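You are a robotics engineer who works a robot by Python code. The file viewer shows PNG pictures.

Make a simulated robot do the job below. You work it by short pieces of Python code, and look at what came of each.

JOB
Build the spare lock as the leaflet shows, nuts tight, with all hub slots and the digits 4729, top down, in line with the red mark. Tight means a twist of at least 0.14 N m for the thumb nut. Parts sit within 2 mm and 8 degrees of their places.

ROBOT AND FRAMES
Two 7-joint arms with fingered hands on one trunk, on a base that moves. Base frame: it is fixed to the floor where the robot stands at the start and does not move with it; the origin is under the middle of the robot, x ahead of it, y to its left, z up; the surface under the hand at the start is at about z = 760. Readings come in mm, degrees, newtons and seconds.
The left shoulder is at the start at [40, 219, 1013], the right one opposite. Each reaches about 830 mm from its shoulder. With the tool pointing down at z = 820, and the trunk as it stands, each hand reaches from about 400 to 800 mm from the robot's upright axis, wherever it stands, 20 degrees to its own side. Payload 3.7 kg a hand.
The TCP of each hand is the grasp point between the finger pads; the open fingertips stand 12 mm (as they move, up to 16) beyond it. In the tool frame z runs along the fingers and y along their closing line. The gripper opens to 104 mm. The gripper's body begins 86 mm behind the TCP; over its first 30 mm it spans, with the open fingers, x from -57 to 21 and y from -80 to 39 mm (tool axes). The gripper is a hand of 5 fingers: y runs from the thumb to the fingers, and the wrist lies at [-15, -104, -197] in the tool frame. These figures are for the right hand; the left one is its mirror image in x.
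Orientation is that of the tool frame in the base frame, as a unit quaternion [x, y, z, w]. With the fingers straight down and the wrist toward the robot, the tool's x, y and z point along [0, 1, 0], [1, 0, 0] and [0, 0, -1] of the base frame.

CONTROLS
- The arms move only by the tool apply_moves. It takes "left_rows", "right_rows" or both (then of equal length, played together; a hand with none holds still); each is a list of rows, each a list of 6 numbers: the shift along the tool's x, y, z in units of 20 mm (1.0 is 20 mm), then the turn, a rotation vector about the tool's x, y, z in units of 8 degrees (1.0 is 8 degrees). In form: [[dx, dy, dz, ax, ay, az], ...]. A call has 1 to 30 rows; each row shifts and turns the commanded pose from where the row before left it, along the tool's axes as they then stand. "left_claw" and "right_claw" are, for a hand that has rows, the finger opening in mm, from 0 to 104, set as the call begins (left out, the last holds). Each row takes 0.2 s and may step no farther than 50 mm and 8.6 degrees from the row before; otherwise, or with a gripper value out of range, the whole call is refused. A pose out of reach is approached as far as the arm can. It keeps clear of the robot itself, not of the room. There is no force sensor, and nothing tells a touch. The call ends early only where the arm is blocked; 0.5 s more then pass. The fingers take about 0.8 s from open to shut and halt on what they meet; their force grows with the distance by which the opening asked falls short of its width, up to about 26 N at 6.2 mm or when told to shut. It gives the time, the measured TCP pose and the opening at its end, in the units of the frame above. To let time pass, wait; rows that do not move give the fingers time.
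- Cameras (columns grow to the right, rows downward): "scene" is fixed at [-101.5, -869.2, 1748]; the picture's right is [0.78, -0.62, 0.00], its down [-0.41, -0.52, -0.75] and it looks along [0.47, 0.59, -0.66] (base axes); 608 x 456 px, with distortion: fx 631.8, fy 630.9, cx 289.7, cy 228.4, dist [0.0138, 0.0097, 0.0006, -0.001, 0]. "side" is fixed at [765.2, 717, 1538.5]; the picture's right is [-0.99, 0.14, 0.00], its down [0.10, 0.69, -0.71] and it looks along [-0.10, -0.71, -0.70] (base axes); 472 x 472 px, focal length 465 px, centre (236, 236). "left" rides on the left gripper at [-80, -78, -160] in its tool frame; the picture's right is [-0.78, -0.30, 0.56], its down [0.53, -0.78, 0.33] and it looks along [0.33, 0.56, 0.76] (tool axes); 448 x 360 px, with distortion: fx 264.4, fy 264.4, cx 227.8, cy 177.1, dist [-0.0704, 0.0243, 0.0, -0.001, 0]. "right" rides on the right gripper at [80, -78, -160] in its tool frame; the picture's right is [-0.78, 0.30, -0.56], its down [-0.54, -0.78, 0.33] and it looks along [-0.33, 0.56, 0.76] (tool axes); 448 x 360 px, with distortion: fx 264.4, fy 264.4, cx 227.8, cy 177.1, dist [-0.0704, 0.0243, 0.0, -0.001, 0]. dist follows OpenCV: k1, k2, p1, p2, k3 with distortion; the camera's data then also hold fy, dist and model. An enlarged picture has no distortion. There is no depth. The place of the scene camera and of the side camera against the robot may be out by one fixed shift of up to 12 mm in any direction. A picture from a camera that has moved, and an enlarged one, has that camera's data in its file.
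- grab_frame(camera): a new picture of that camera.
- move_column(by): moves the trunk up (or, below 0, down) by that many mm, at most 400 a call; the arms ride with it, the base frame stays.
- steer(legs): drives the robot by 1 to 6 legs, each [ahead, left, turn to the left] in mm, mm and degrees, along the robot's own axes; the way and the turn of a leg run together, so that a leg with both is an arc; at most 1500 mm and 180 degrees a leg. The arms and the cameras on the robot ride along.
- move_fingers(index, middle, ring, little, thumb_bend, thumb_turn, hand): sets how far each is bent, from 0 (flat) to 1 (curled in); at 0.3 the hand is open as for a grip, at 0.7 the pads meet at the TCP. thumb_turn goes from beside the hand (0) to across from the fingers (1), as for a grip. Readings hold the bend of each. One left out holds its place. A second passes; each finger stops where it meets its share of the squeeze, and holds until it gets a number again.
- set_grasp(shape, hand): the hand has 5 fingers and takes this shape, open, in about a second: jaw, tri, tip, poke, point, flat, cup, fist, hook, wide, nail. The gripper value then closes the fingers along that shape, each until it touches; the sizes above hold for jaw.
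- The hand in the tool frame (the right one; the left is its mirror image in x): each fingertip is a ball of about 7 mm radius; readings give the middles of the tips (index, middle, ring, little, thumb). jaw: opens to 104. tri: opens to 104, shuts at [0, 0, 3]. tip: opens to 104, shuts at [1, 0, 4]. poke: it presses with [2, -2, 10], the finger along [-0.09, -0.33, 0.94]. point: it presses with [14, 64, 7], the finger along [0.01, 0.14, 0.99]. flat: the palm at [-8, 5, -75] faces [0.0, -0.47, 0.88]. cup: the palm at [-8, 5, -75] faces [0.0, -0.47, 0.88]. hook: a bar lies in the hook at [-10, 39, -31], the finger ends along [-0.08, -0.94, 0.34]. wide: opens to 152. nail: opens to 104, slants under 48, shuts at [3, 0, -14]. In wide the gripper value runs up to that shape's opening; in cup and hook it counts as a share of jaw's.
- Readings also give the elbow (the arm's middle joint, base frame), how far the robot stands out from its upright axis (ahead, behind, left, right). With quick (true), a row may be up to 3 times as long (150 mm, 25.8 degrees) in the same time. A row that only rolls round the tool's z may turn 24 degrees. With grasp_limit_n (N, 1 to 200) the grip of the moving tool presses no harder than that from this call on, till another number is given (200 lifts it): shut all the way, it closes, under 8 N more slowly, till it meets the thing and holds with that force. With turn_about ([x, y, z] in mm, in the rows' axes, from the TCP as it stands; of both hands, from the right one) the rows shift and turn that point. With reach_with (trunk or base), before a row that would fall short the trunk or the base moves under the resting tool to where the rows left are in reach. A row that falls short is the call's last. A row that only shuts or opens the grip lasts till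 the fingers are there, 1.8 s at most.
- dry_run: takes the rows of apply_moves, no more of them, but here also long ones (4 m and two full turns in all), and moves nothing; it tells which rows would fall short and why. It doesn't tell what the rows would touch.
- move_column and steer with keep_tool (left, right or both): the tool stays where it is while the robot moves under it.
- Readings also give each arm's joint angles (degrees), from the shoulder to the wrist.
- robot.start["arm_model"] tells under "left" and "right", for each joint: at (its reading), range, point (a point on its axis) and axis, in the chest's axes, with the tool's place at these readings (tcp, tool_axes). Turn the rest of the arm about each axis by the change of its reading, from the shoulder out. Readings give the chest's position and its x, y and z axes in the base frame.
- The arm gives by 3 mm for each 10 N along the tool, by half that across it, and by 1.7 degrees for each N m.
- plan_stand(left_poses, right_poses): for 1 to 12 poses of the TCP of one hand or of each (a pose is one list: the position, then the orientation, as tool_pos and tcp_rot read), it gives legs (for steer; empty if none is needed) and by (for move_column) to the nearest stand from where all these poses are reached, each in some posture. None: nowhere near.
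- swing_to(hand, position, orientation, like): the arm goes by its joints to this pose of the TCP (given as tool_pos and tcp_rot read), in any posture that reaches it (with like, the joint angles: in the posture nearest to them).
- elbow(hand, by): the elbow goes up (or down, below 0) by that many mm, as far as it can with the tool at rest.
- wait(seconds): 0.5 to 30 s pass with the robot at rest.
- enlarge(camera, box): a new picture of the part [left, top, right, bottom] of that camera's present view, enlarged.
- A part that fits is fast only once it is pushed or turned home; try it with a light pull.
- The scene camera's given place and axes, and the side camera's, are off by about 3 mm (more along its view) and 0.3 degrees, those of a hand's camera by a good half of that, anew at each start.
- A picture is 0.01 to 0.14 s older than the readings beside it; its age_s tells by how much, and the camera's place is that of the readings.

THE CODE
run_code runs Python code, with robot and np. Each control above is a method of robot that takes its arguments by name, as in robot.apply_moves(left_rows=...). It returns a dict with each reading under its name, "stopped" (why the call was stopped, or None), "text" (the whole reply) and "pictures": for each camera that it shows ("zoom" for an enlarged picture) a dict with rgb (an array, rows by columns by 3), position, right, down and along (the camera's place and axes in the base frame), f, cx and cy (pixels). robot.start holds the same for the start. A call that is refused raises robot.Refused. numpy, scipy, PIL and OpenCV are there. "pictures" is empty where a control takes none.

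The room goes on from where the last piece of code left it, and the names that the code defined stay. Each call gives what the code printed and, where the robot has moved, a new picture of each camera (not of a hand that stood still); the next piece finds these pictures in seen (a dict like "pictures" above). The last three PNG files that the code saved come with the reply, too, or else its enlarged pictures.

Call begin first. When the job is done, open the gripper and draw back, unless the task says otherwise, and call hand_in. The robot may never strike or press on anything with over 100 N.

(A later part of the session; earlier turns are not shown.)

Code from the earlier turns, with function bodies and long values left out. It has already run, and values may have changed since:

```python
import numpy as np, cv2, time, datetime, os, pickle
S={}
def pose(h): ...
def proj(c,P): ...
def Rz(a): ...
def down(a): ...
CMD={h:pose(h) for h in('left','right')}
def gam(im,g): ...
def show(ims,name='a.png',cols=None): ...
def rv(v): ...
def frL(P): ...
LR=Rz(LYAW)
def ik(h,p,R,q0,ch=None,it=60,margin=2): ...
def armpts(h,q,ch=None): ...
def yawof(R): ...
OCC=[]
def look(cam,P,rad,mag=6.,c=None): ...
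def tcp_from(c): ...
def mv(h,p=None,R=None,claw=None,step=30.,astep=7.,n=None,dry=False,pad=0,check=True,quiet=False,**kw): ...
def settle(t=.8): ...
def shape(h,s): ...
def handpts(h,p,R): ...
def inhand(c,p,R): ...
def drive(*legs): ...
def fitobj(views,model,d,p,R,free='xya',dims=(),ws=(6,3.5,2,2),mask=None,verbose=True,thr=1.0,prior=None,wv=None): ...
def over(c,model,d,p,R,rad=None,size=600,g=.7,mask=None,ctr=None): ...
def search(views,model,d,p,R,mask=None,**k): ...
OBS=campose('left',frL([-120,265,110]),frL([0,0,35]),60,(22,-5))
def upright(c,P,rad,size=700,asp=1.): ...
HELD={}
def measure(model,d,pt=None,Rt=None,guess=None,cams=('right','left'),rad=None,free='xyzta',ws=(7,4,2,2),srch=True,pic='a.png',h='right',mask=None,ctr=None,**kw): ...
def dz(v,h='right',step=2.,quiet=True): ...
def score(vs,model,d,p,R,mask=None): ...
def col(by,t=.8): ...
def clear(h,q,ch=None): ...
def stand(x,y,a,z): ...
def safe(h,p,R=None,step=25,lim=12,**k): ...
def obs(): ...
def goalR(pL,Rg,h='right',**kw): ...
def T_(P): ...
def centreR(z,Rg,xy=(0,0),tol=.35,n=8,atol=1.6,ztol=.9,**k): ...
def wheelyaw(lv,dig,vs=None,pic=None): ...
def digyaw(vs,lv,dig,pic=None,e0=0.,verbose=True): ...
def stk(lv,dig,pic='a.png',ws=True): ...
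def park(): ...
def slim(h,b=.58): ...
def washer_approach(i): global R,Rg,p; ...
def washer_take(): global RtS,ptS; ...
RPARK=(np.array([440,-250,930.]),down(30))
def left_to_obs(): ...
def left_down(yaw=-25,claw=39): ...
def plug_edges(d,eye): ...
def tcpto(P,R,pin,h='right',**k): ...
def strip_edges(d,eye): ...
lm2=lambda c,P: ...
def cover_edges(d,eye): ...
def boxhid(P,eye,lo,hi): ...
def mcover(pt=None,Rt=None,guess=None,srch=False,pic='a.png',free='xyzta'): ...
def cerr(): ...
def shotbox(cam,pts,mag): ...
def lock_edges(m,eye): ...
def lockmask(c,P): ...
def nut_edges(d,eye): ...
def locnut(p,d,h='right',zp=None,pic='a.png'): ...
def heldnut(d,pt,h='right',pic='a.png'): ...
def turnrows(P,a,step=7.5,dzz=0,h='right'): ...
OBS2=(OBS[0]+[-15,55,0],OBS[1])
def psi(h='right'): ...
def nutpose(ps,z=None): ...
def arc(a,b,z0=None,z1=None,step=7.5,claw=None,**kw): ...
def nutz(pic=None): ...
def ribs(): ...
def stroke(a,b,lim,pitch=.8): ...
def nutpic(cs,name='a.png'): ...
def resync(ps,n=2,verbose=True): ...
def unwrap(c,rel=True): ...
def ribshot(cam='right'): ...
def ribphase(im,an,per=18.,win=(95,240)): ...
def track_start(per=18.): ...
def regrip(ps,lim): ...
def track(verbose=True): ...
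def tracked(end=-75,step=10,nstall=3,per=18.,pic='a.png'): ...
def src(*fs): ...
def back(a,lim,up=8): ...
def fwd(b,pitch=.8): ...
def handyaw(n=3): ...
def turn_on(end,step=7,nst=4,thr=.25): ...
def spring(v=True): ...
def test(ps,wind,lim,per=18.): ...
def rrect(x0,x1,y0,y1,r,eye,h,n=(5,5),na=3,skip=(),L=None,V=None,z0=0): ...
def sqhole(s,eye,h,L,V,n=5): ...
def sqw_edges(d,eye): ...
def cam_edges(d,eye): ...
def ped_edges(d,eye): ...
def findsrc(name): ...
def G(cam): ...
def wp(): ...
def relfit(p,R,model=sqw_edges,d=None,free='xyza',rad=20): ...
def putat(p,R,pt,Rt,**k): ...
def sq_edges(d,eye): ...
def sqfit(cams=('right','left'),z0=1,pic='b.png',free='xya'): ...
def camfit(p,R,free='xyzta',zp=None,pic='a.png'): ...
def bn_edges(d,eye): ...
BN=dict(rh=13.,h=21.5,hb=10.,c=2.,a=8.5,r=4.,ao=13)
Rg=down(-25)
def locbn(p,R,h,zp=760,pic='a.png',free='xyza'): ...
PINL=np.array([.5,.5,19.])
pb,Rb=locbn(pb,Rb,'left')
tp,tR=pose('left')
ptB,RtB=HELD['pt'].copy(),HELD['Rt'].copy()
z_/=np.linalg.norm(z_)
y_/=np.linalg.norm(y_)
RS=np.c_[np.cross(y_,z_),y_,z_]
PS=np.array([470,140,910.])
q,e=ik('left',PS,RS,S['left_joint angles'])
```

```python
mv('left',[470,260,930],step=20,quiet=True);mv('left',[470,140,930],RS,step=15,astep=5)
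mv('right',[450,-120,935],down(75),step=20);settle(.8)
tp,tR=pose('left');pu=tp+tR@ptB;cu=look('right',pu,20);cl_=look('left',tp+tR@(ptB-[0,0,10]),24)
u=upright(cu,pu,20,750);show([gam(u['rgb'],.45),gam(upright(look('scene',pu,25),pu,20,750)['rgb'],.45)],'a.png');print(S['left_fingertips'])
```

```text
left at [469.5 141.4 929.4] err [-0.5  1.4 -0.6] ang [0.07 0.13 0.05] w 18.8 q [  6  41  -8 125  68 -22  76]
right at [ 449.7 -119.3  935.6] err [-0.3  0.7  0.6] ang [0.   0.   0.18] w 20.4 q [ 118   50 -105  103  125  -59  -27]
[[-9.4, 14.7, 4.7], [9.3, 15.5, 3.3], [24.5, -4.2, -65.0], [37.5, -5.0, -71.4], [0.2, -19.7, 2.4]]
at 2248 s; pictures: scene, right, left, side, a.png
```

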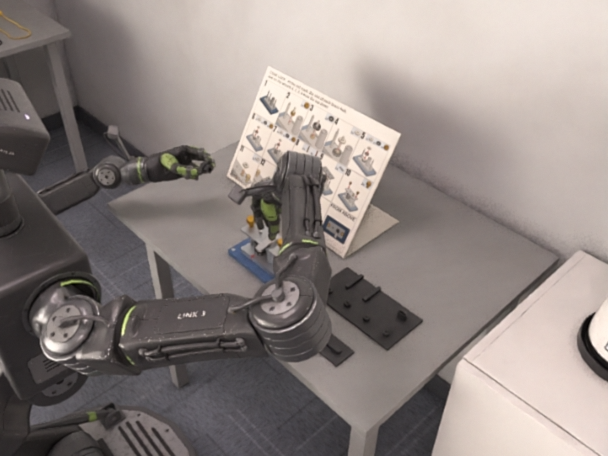

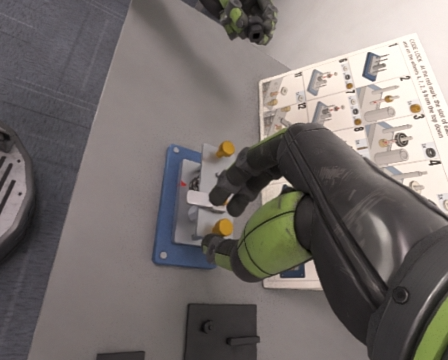

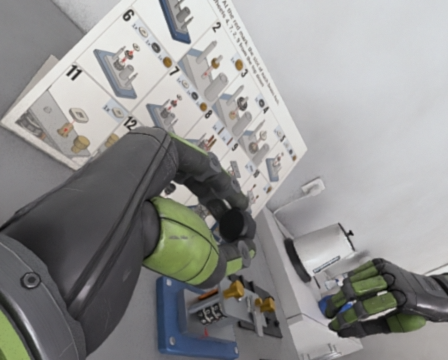

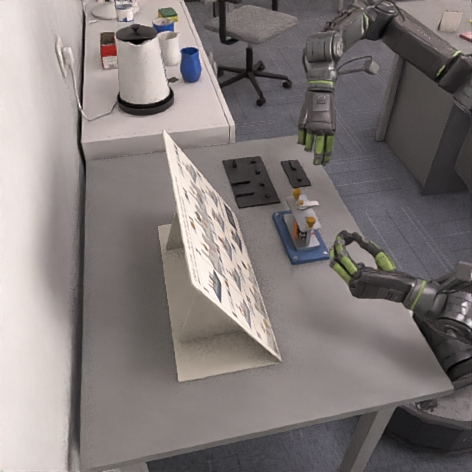

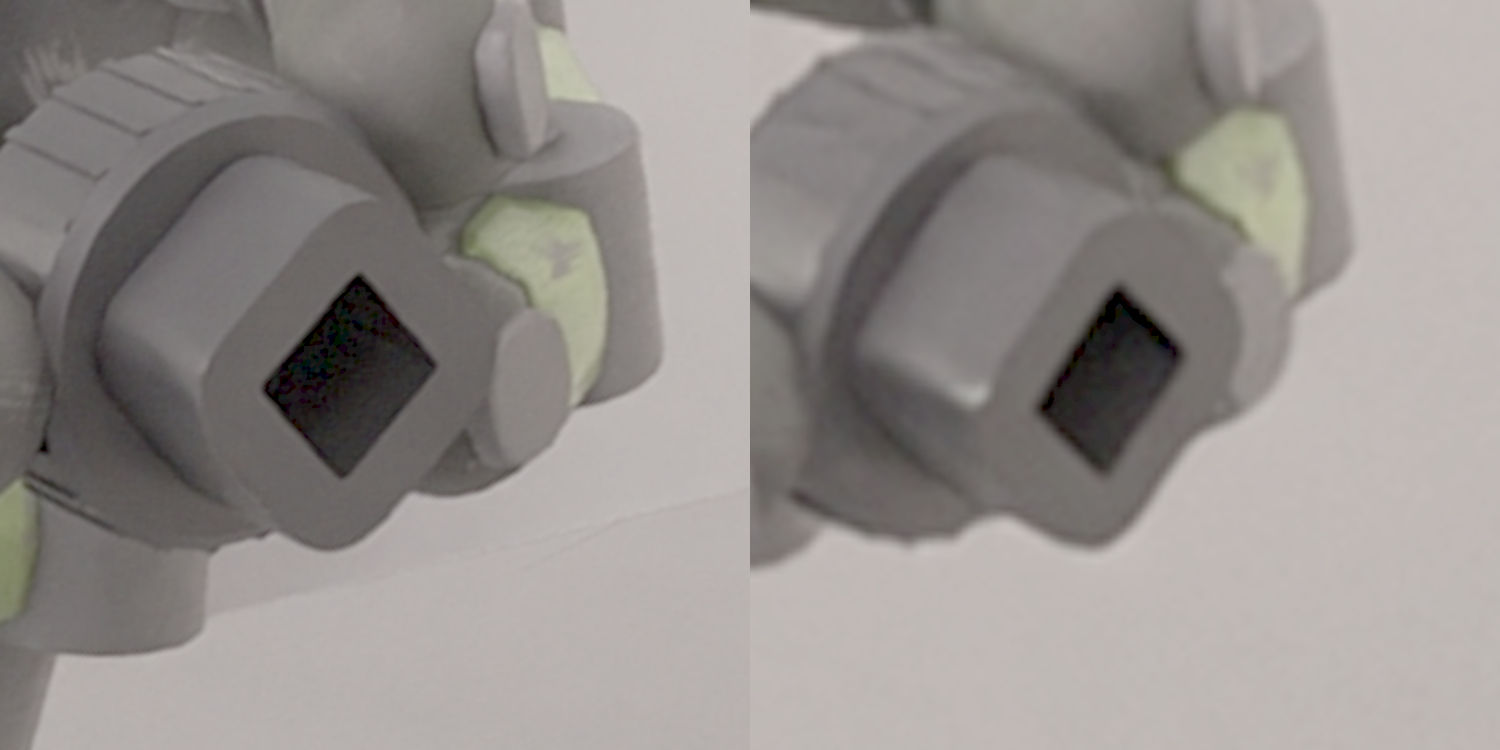

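```python
mv('right',RPARK[0]+[0,20,10],RPARK[1],step=25,quiet=True)
mv('left',[470,220,920],down(-25),step=15,astep=5,quiet=True)
STG=np.array([485,125,760.]);Rg=down(-25)
mv('left',STG-Rg@ptB+[0,0,60],step=18,quiet=True);mv('left',STG-Rg@ptB+[0,0,8],step=8);settle(.8)
tp,tR=pose('left');pb2,Rb2=locbn(tp+tR@ptB,tR@RtB,'left',zp=None,free='xyzta');print(pb2,S['left_fingertips'])
```

```text
left at [485.6 125.  787.9] err [-0.94  1.08  0.87] ang [ 0.06 -0.1  -0.32] w 18.8 q [ 56  40 -53 115  50 -81  35]
p [480.37 125.44 769.8 ] yaw -40.1 tilt [28.6  -3.47] {} med 0.05 n [18] in 0.83 sd [0.2  0.09 0.34 0.79 0.38 1.26]
nut origin in tool [-1.06 -5.23 18.51] tilt [ -8.98 -27.49]
[480.37 125.44 769.8 ] [[-9.1, 14.2, 4.3], [10.5, 15.8, 4.1], [24.5, -4.2, -65.0], [37.5, -5.0, -71.4], [0.1, -19.4, 2.8]]
at 2261 s; pictures: scene, right, left, side, a.png
```

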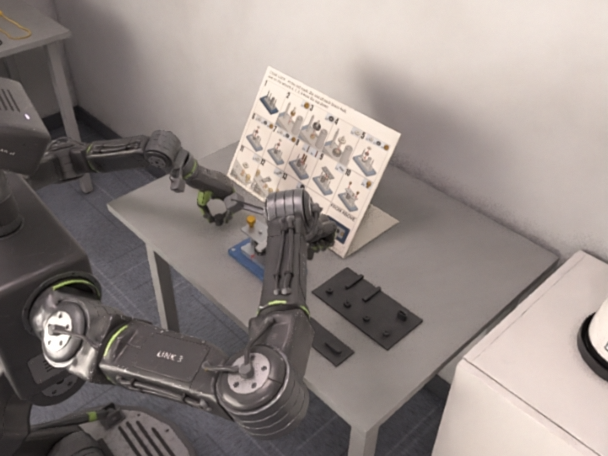

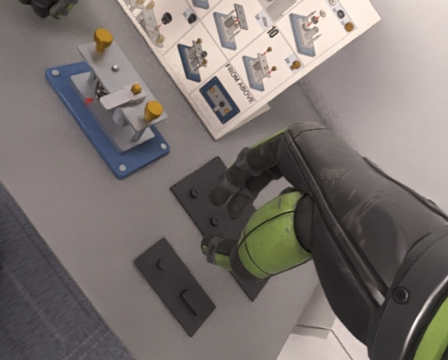

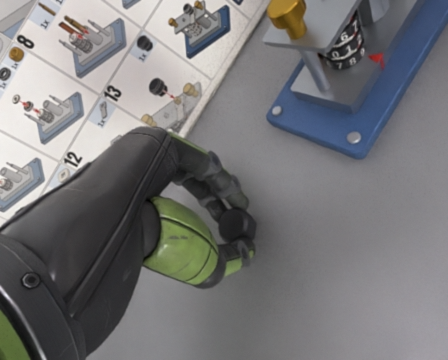

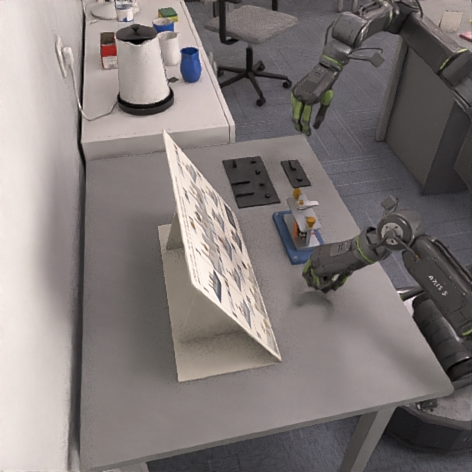

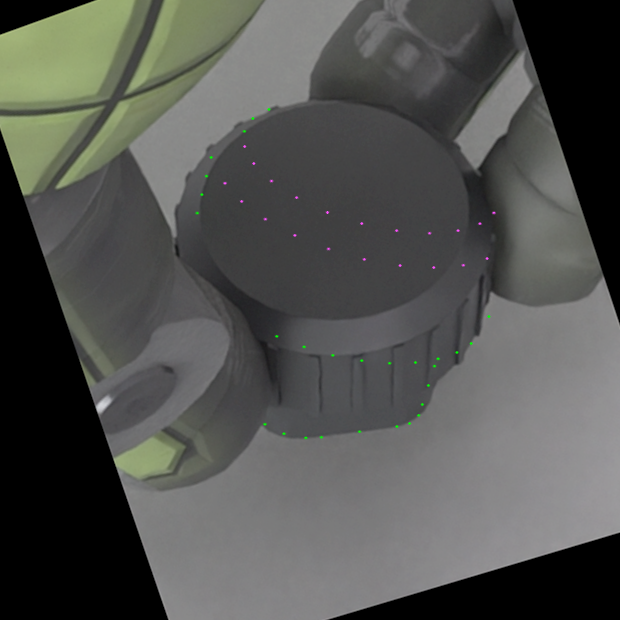

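```python
def nomask(c,P):return np.ones(len(P),bool)
def heldbn(h,pt,Rt,pic='a.png'):
    tp,tR=pose(h);c=look(h,tp+tR@pt+[0,0,11],22);tp,tR=tcp_from(c);p=tp+tR@pt;out=[];Y=Rz(yawof(tR@Rt));hc=np.array([0,0,16.])
    for t in([0,0,0],[6,0,0],[-6,0,0],[0,6,0],[0,-6,0]):
        R0=rv(t)@Y;p1,R1=search([c],bn_edges,BN,p+tR@Rt@hc-R0@hc,R0,rng=2,yaws=[0],mask=nomask)
        p1,R1,_=fitobj([c],bn_edges,BN,p1,R1,'xyzta',ws=(4,3,2,2),mask=nomask,verbose=False,prior=lambda pp,RR:np.array([(pp[2]-p[2])*.7]));out.append((score([c],bn_edges,BN,p1,R1),p1,R1))
    out.sort(key=lambda o:-o[0]);print([(round(o[0],2),(o[2][:2,2]*57.3).round(1).tolist()) for o in out]);_,p,R=out[0];pt,Rt=inhand(c,p,R)
    HELD.update(p=p,R=R,tp=tp,tR=tR,vs=[c],pt=pt,Rt=Rt,model=bn_edges,d=BN)
    if pic:show(over(upright(c,p+[0,0,11],22,700),bn_edges,BN,p,R,mask=nomask),pic)
    return p,R
pb2,Rb2=heldbn('left',ptB,RtB);print(pb2)
```

```text
[(np.float64(0.71), [1.6, 0.4]), (np.float64(0.71), [2.0, -0.7]), (np.float64(0.6), [0.6, 1.6]), (np.float64(0.58), [1.2, 0.9]), (np.float64(0.56), [1.3, -0.3])]
in tool: origin [-0.15 -1.75 19.44] axis tilt [-0.98 -1.38] yaw vs tool 324.5
[483.92 124.78 768.88]
at 2261 s; pictures: a.png
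```

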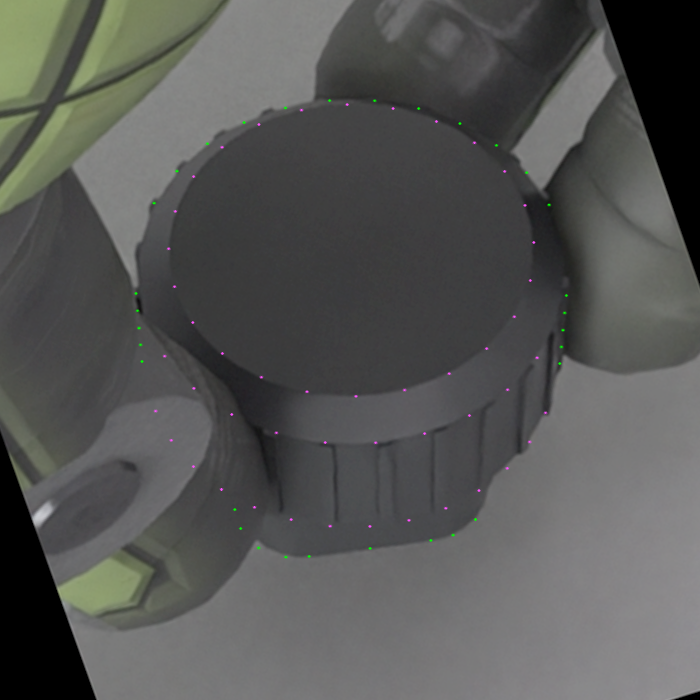

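```python
dz(-5,h='left',step=2.5);dz(-3.9,h='left',step=1.5);settle(.6);print(pose('left')[0])
mv('left',claw=36,grasp_limit_n=200,quiet=True);settle(1.)
dz(45,h='left',step=6);settle(.8)
pb,Rb=locbn(np.array([484,124.8,760.]),Rz(-60.5),'left');print(pb,yawof(Rb))
```

```text
[487.4 124.8 777.8]
p [485.08 124.27 761.13] yaw -54.5 tilt [0. 0.] {} med 0.32 n [53] in 0.86 sd [0.19 0.09 0.41 1.47]
nut origin in tool [ 0.94 -1.23 64.03] tilt [ 0.03 -0.16]
[485.08 124.27 761.13] -54.538158043973006
at 2269 s; pictures: scene, left, side, a.png
```

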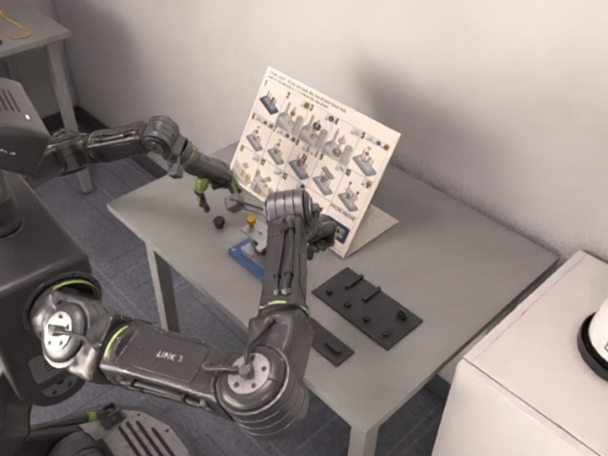

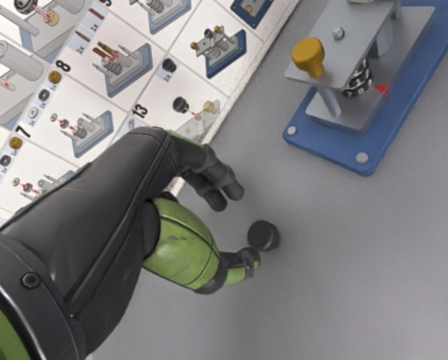

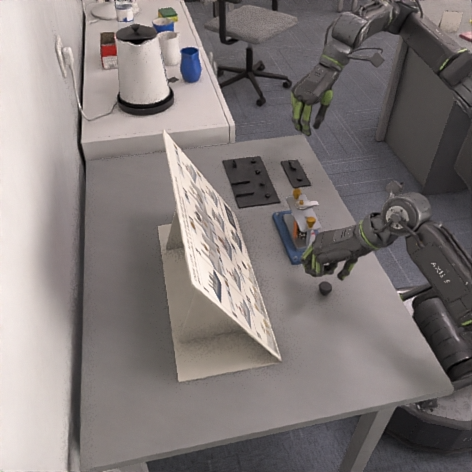

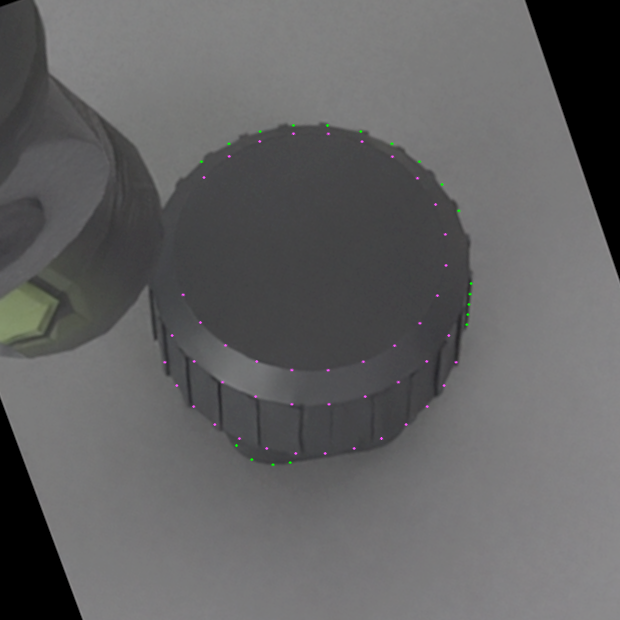

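```python
mv('left',[470,260,900],down(-25),step=20,quiet=True);shape('left','fist')
PO=OBS[0]+[-25,185,-15];print(handpts('left',PO,OBS[1])[:,2].min())
mv('left',PO+[0,0,40],OBS[1],quiet=True);mv('left',PO,OBS[1],step=12)
shape('right','tri');mv('right',claw=36,grasp_limit_n=200,quiet=True)
Rg=down(42);mv('right',[470,-60,940],Rg,step=25,quiet=True);mv('right',[485,124,925],Rg,step=25,quiet=True);mv('right',pb+[0,0,48],Rg,step=15);settle(.8)
va=look('right',pb+[0,0,11],22);vb=look('left',pb+[0,0,11],22)
show([gam(over(upright(c,pb+[0,0,11],22,750),bn_edges,BN,pb*[1,1,0]+[0,0,760],Rz(-58),mask=nomask),.8) for c in(va,vb)],'a.png')
```

```text
821.1902258823588
left at [482.4 294.2 864.9] err [-1.76  0.88 -2.12] ang [-0.13  0.12  0.03] w 96.0 q [ 17  59  -5  93 137 -62 -97]
right at [484.6 125.2 809.6] err [-0.48  0.93  0.47] ang [-0.16  0.2  -0.01] w 35.2 q [ 110    5 -116   92   78  -41   57]
at 2287 s; pictures: scene, right, left, side, a.png
```

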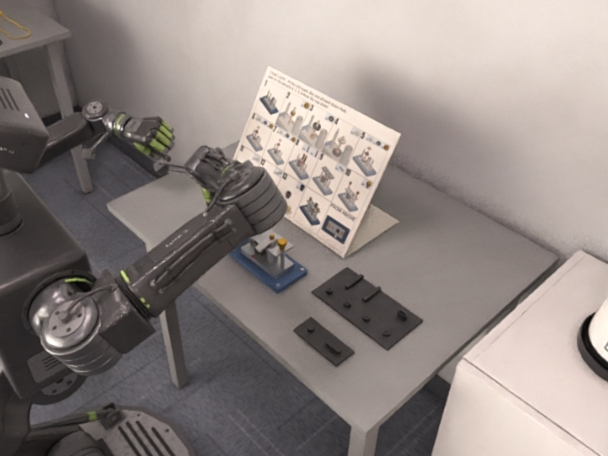

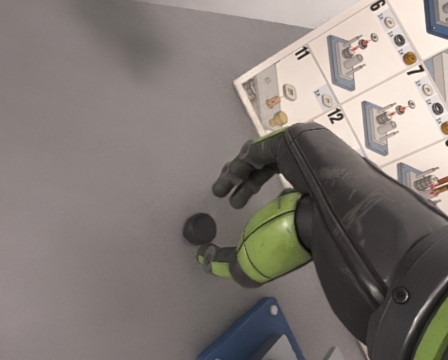

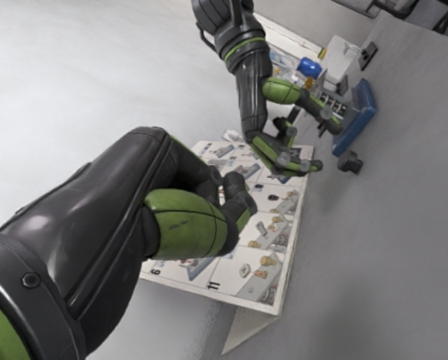

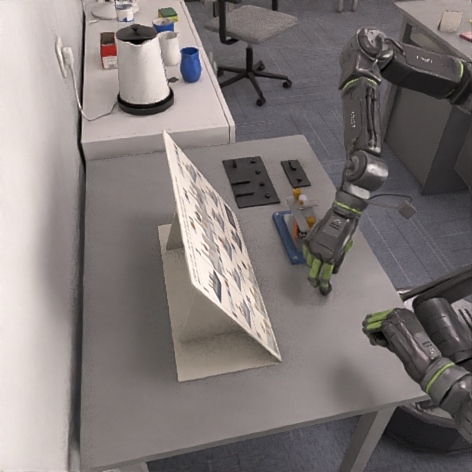

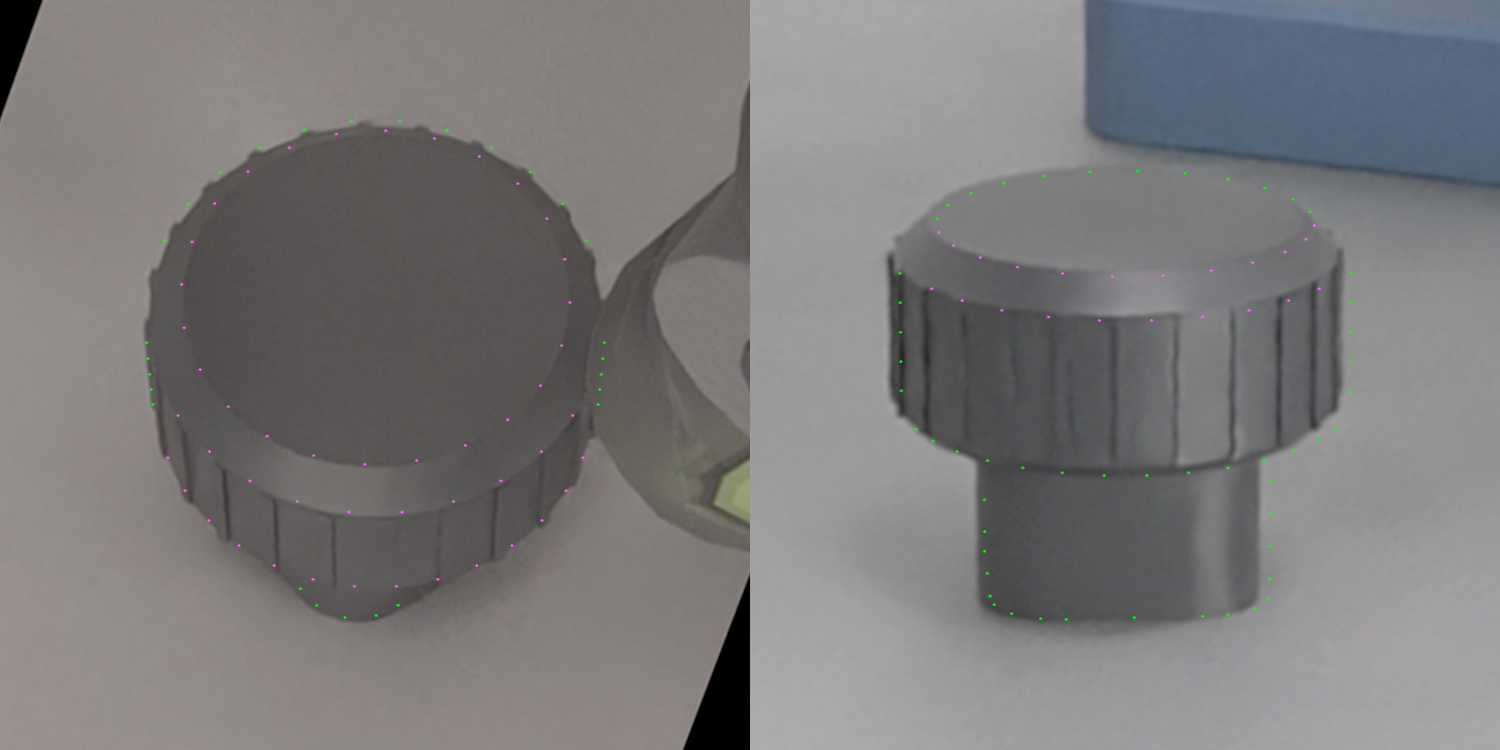

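```python
BN.update(cb=.5)
p,R,d=fitobj([vb],bn_edges,BN,pb*[1,1,0]+[.5,.3,760.2],Rz(-59),'xyz',dims=('h','hb','a','c'),ws=(8,5,3,2,2),mask=nomask,prior=lambda pp,RR:np.array([((pp-pb)@vb['along'])*.5]))
pL_=p;BN.update({k:float(d[k]) for k in('h','hb','a','c')})
res=[]
for r_ in(3.2,3.7,4.2):
    BN['r']=r_;p,R,d=fitobj([va],bn_edges,BN,pb*[1,1,0]+[-.3,0,760],Rz(-59),'xyza',ws=(5,3,2,2),mask=nomask);res.append((score([va],bn_edges,BN,p,R),r_,p,R))
res.sort(key=lambda o:-o[0]);print([(round(o[0],3),o[1]) for o in res]);_,BN['r'],pR_,RR_=res[0]
def ribs_of(c,p,R,half=50):
    eye=R.T@(c['position']-p);az=np.degrees(np.arctan2(eye[1],eye[0]));an=np.arange(az-half,az+half,.2);zs=np.arange(BN['h']-BN['c']-1,BN['hb']+1.2,-.25)
    P=np.stack(np.broadcast_arrays(13.1*np.cos(np.radians(an))[None],13.1*np.sin(np.radians(an))[None],zs[:,None]),-1);u=proj(c,p+P.reshape(-1,3)@R.T).reshape(len(zs),len(an),2).astype(np.float32)
    im=cv2.remap(c['rgb'].astype(np.float32).mean(2),u[...,0],u[...,1],cv2.INTER_LINEAR);s=np.median(im,0);from scipy.ndimage import median_filter,gaussian_filter1d
    s=gaussian_filter1d(median_filter(s,41)-s,2);pk=[i for i in range(10,len(s)-10) if s[i]==s[i-10:i+11].max() and s[i]>1.]
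    return az,[(round(an[i],1),round((an[i]+7.5)%15-7.5,1),round(float(s[i]),1)) for i in pk],im
for c,p in((va,pR_),(vb,pL_)):
    az,pk,im=ribs_of(c,p,RR_);print(round(az,1),[tuple(map(float,x)) for x in pk])
show([gam(over(upright(c,pb+[0,0,11],22,750),bn_edges,BN,p,RR_,mask=nomask),.8) for c,p in((va,pR_),(vb,pL_))],'a.png');print(BN)
```

```text
p [485.02 125.59 760.18] yaw -59.0 tilt [0. 0.] {'h': 21.92, 'hb': 10.53, 'a': 8.15, 'c': 1.97} med 0.16 n [53] in 0.93 sd [0.49 0.91 0.37 0.13 0.09 0.04 0.13]
p [485.46 124.28 758.44] yaw -61.4 tilt [0. 0.] {} med 0.31 n [64] in 0.85 sd [0.19 0.03 0.33 1.01]
p [485.33 124.3  758.64] yaw -58.6 tilt [0. 0.] {} med 0.34 n [64] in 0.87 sd [0.19 0.03 0.33 1.19]
p [484.95 124.32 759.3 ] yaw -57.0 tilt [0. 0.] {} med 0.30 n [64] in 0.90 sd [0.19 0.03 0.35 1.  ]
[(np.float64(0.81), 3.7), (np.float64(0.667), 4.2), (np.float64(0.619), 3.2)]
-123.8 [(-164.0, 1.0, 16.3), (-149.0, 1.0, 12.8), (-134.0, 1.0, 9.8), (-107.8, -2.8, 5.3), (-92.8, -2.8, 9.1), (-77.8, -2.8, 4.7)]
177.0 [(136.8, 1.8, 3.7), (151.8, 1.8, 1.8), (161.2, -3.8, 3.5), (166.2, 1.2, 2.7), (176.4, -3.6, 8.5), (192.0, -3.0, 11.8), (207.2, -2.8, 20.0), (222.2, -2.8, 19.8)]
{'rh': 13.0, 'h': 21.921315845513657, 'hb': 10.527072308516383, 'c': 1.9658982677522043, 'a': 8.150646991966859, 'r': 3.7, 'ao': 13, 'cb': 0.5}
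at 2287 s; pictures: a.png
```

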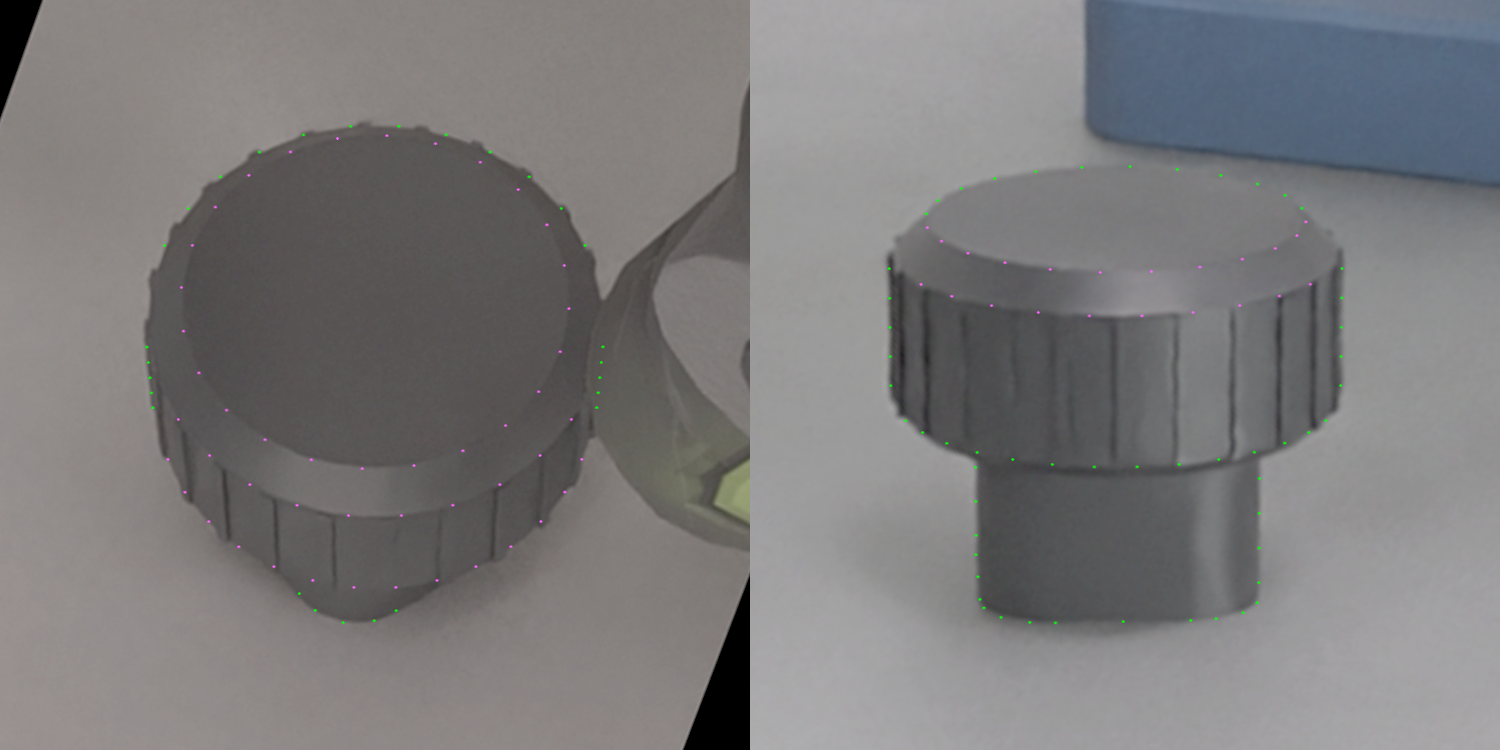

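```python
BN.update(h=22.,hb=10.5,a=8.17,c=2.,r=3.7);Rb=Rz(-59.4);Rg=down(40.6);PINR=np.array([-.3,-.6,19.5])
pb,_=locbn(np.array([484.7,124.3,760.]),Rb,'right',pic=None,free='xyz')
tcpto(pb+[0,0,12],Rg,PINR,step=5,quiet=True);settle(.8);pb,_=locbn(pb,Rb,'right',pic=None,free='xyz')
tcpto(pb,Rg,PINR,step=4,quiet=True);settle(.8);pb,_=locbn(pb,Rb,'right',free='xyz');print(S['right_fingertips'])
```

```text
p [485.21 124.3  758.84] yaw -59.4 tilt [0. 0.] {} med 0.40 n [57] in 0.80 sd [0.22 0.04 0.41]
nut origin in tool [-0.63  0.59 51.17] tilt [-0.03  0.25]
p [485.19 124.9  759.96] yaw -59.4 tilt [0. 0.] {} med 0.49 n [53] in 0.72 sd [0.18 0.04 0.29]
nut origin in tool [-0.27 -0.94 31.24] tilt [-0.14  0.07]
p [485.83 124.02 760.2 ] yaw -59.4 tilt [0. 0.] {} med 0.29 n [67] in 0.77 sd [0.13 0.02 0.2 ]
nut origin in tool [-0.29 -0.68 19.77] tilt [0.01 0.03]
[[9.4, 24.7, 4.4], [-8.8, 24.7, 2.9], [-24.6, -8.5, -54.0], [-36.8, -7.9, -62.0], [0.7, -25.3, 3.2]]
at 2291 s; pictures: scene, right, side, a.png
```

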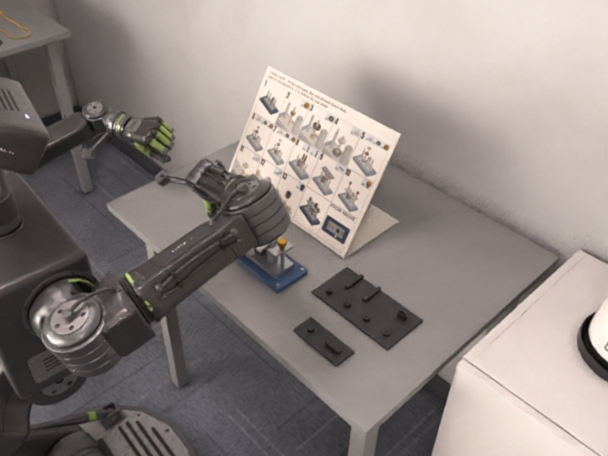

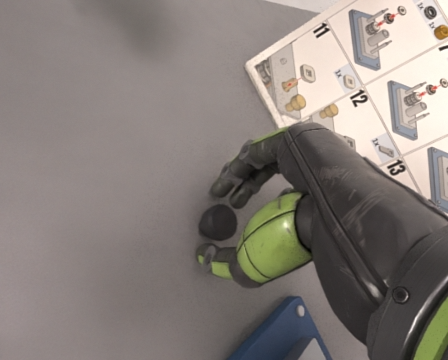

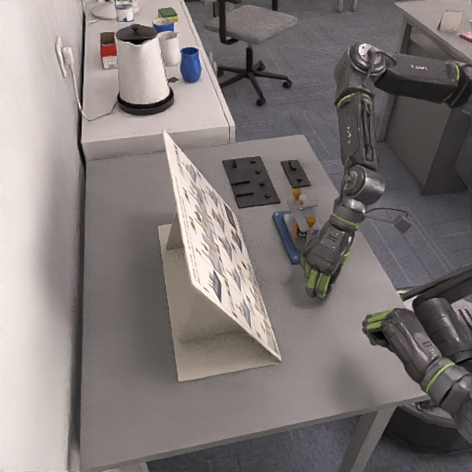

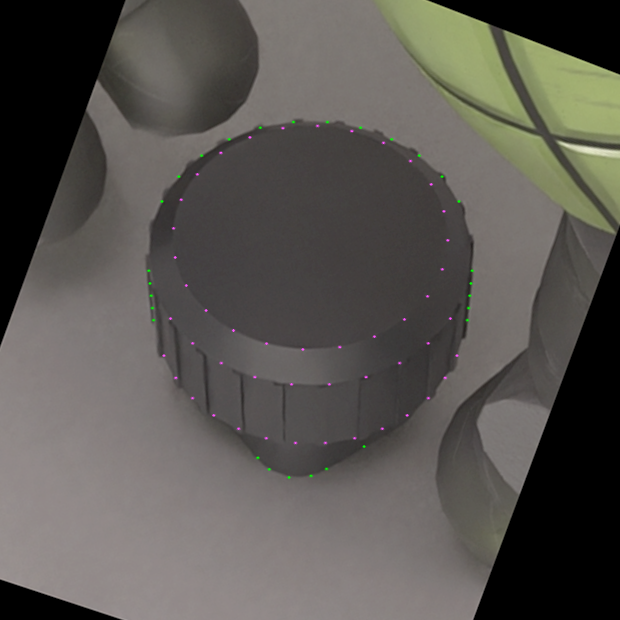

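```python
pt0,Rt0=HELD['pt'].copy(),HELD['Rt'].copy()
mv('right',claw=0,grasp_limit_n=11,quiet=True);settle(1.2);print(S['right_fingertips'],S['right_width'])
col(15);p_,R_=heldbn('right',pt0,Rt0,'b.png');ptK,RtK=HELD['pt'].copy(),HELD['Rt'].copy();assert S['right_width']>12
mv('right',CMD['right'][0]*[1,1,0]+[0,0,920],step=15,quiet=True)
YK=-90.5
putat(frL([0,-38,116]),LR@Rz(YK),ptK,RtK,step=18);putat(frL([0,-38,84]),LR@Rz(YK),ptK,RtK,step=6)
mv('left',OBS2[0]+[0,20,30],OBS[1],step=20,quiet=True);obs();settle(1)
OCC[:]=[u for u in OCC if u[1]!=-38]
KB=dict(rad=19,ctr=[0,0,9])
measure(bn_edges,BN,ptK,RtK,ws=(5,3,2,2),**KB);print(psi())
```

```text
[[9.0, 15.5, 3.5], [-8.2, 16.9, 2.8], [-24.4, -6.0, -63.9], [-35.6, -7.6, -70.3], [-0.1, -17.2, 2.1]] 19.3
col 15 chest [1.7, 3.6, 1027.2]
[(np.float64(0.59), [-9.7, -1.3]), (np.float64(0.58), [0.3, 1.1]), (np.float64(0.58), [0.5, 1.0]), (np.float64(0.55), [1.6, -7.3]), (np.float64(0.5), [-0.4, 0.5])]
in tool: origin [ 0.56 -0.36 14.96] axis tilt [-5.4   8.25] yaw vs tool 259.9
right at [499.2 -66.1 915.8] err [-1.37  0.29  1.73] ang [-0.09  0.1   0.27] w 18.1 q [ 120   33 -112  102   93  -60   58]
right at [500.7 -63.9 883.1] err [0.13 2.49 1.03] ang [-0.09  0.1   0.27] w 18.9 q [ 117   32 -114  104   88  -57   62]
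left at [509.7 108.6 880.3] err [ 0.54  0.28 -1.72] ang [-0.44  0.15  0.18] w 96.0 q [ 34  48 -32 108 113 -37 -75]
LOCK pos [  1.24 -38.93  81.26] yaw 273.0 tilt [2.01 0.14] | tool [-0.88  0.74 18.38] | tcp-cmd [0.52 0.14 0.93]
9.588959199160968
at 2306 s; pictures: scene, right, left, side, b.png, a.png
```

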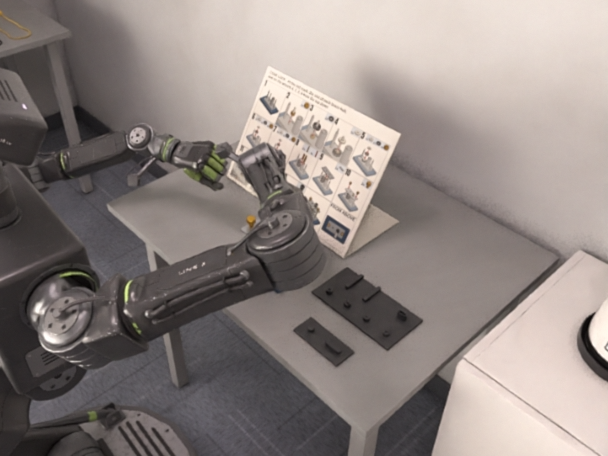

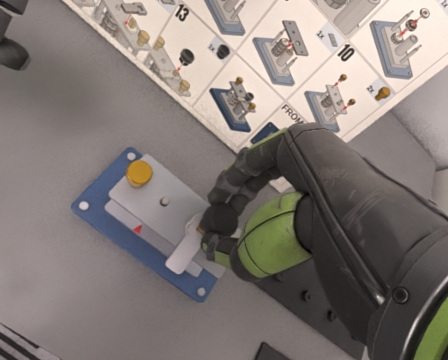

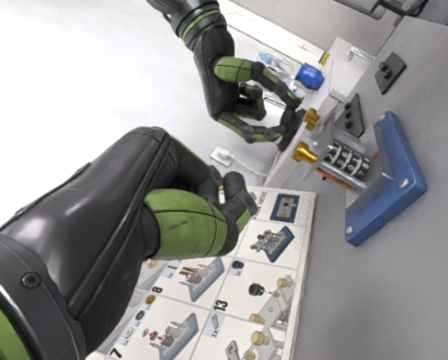

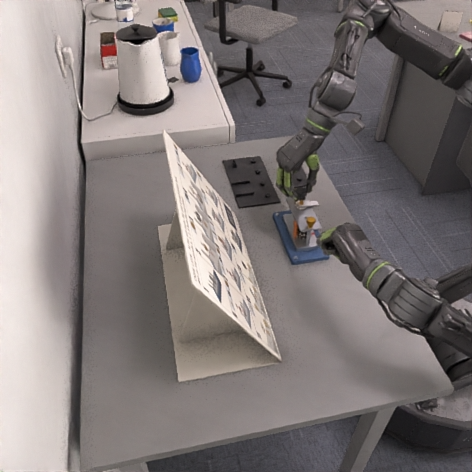

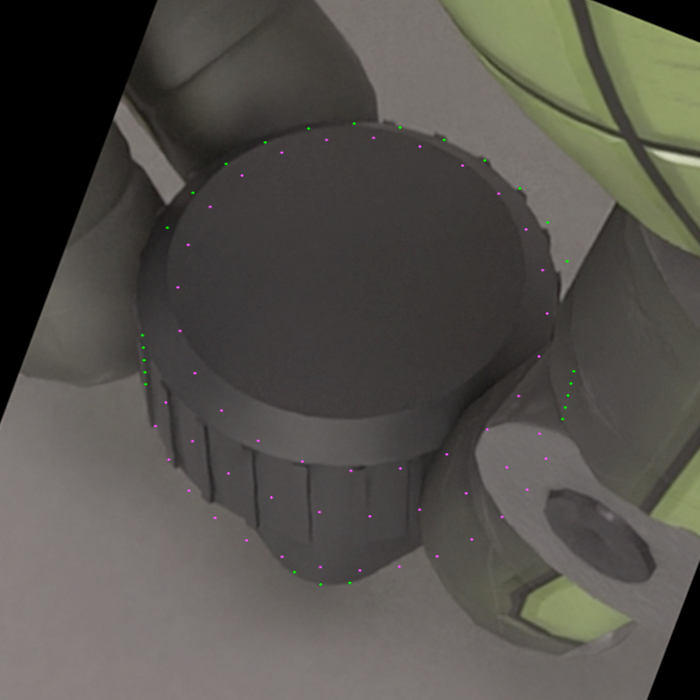

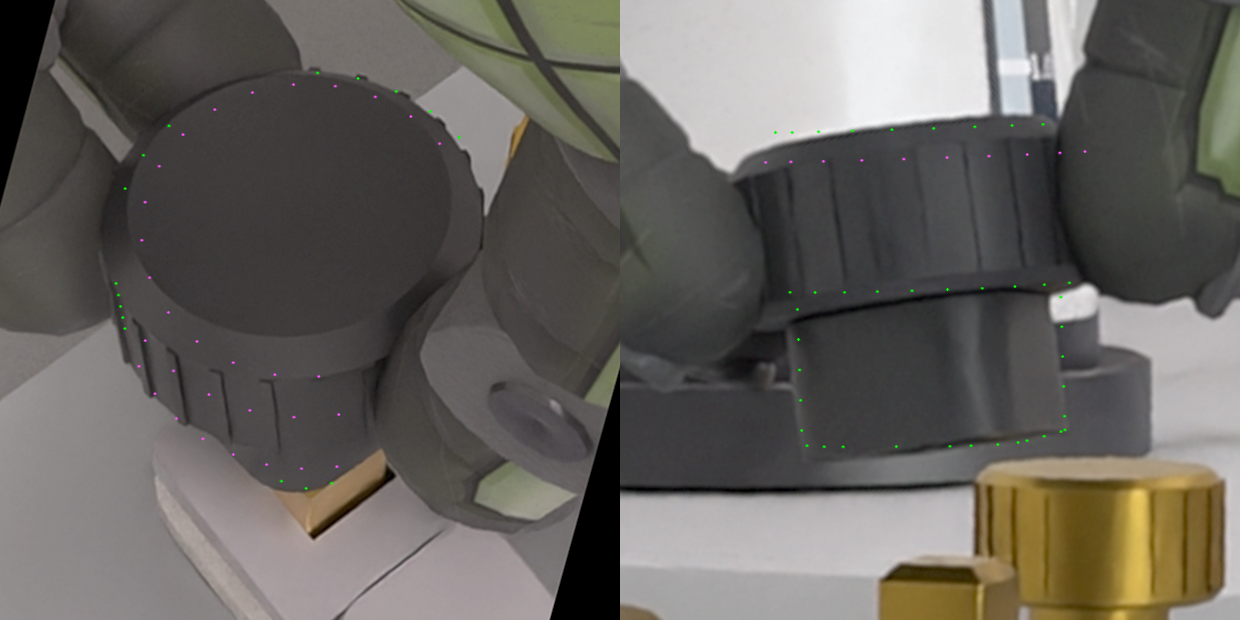

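```python
RtK=down(40.6).T@Rz(-59.4);ptK=np.array([-.3,0,19.5])
putat(frL([0,-38,78]),LR@Rz(YK),ptK,RtK,step=3,astep=3);settle(1)
measure(bn_edges,BN,ptK,RtK,ws=(5,3,2,2),**KB);print(psi())
```

```text
right at [498.  -63.9 882.1] err [0.41 0.88 1.17] ang [ 0.09 -0.07  0.13] w 19.2 q [ 120   32 -117  112   73  -56   74]
LOCK pos [  1.27 -37.48  77.92] yaw 267.1 tilt [ 3.53 -1.49] | tool [-0.48  1.03 20.97] | tcp-cmd [0.25 0.52 1.4 ]
9.499999999999972
at 2308 s; pictures: scene, right, side, a.png
```

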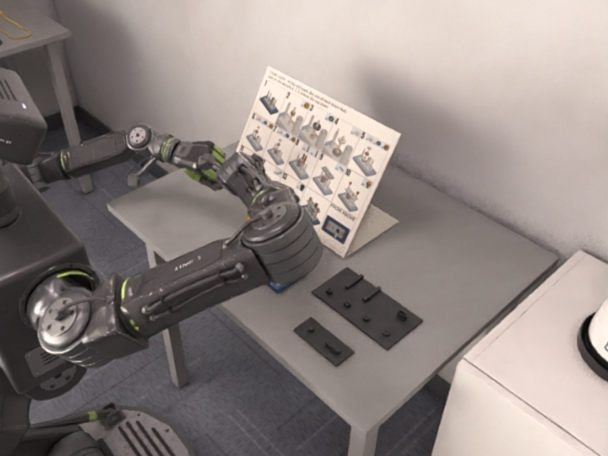

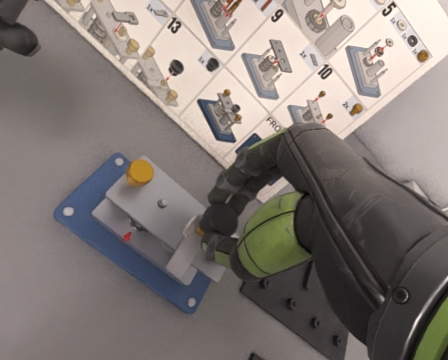

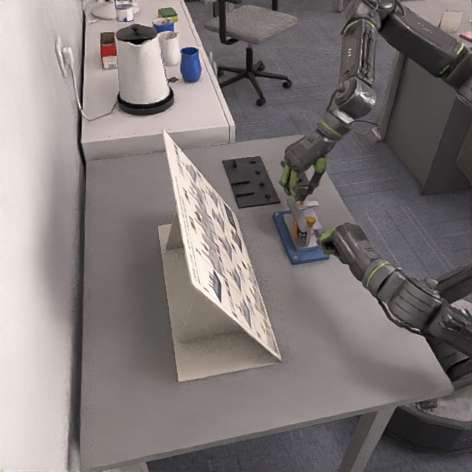

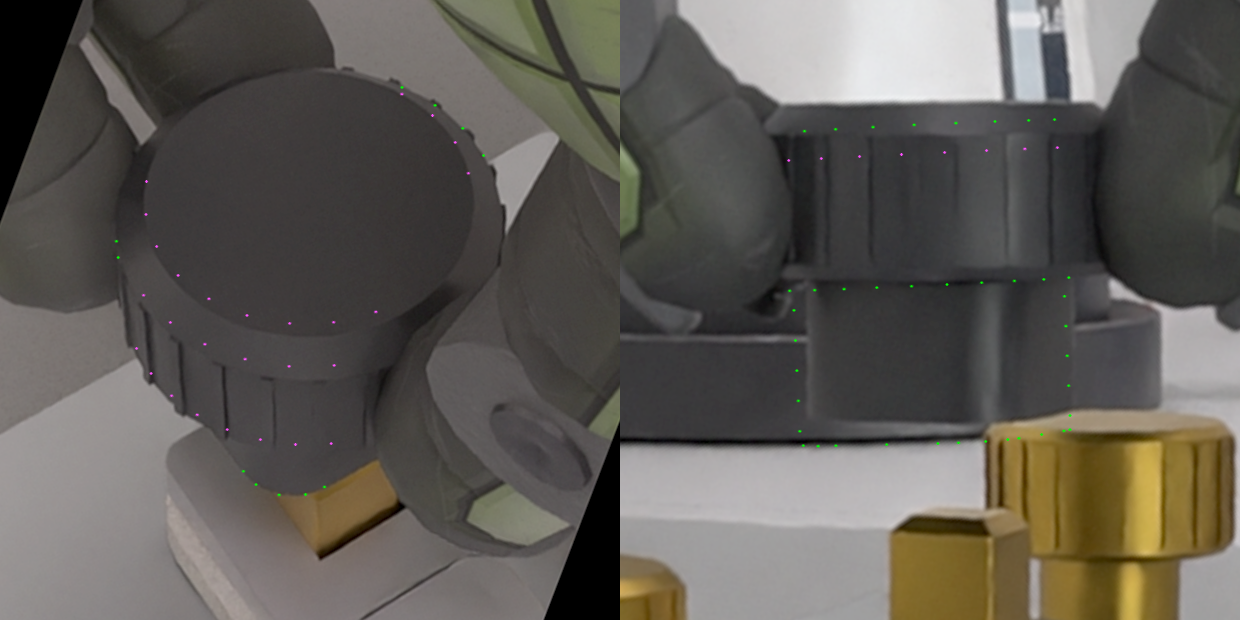

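```python
mv('left',OBS[0]+[0,10,42],OBS[1],step=12);settle(1)
measure(bn_edges,BN,ptK,RtK,ws=(5,3,2,2),**KB)
def ribyaw(vs,p,R):
    o=[]
    for c in vs:
        az,pk,im=ribs_of(c,p,R,48)
        for an_,ph,s in pk:
            da=(an_-az+180)%360-180
            if s<3.5 or abs(da)<9:continue
            P=p+R@[13.3*np.cos(np.radians(an_)),13.3*np.sin(np.radians(an_)),15.]
            if not lockmask(c,P[None])[0]:continue
            o.append(((an_+1.95*np.sign(da))+7.5)%15-7.5)
        o.append(np.nan)
    print('rib offsets',np.round(o,1));return np.nanmedian(o)
print(ribyaw(HELD['vs'],HELD['p'],HELD['R']))
```

```text
left at [509.1 119.8 922.7] err [-0.06  1.48 -1.32] ang [-0.14  0.22 -0.01] w 96.0 q [ 39  50 -31 109 113 -39 -69]
LOCK pos [  0.84 -36.81  79.68] yaw 270.5 tilt [ 0.64 -0.59] | tool [ 0.19  0.71 19.26] | tcp-cmd [0.23 0.58 1.44]
rib offsets [-1.3 -1.3 -1.5  nan -1.8 -1.5 -1.7 -1.5  nan]
-1.549999999999983
at 2310 s; pictures: scene, left, side, a.png
```

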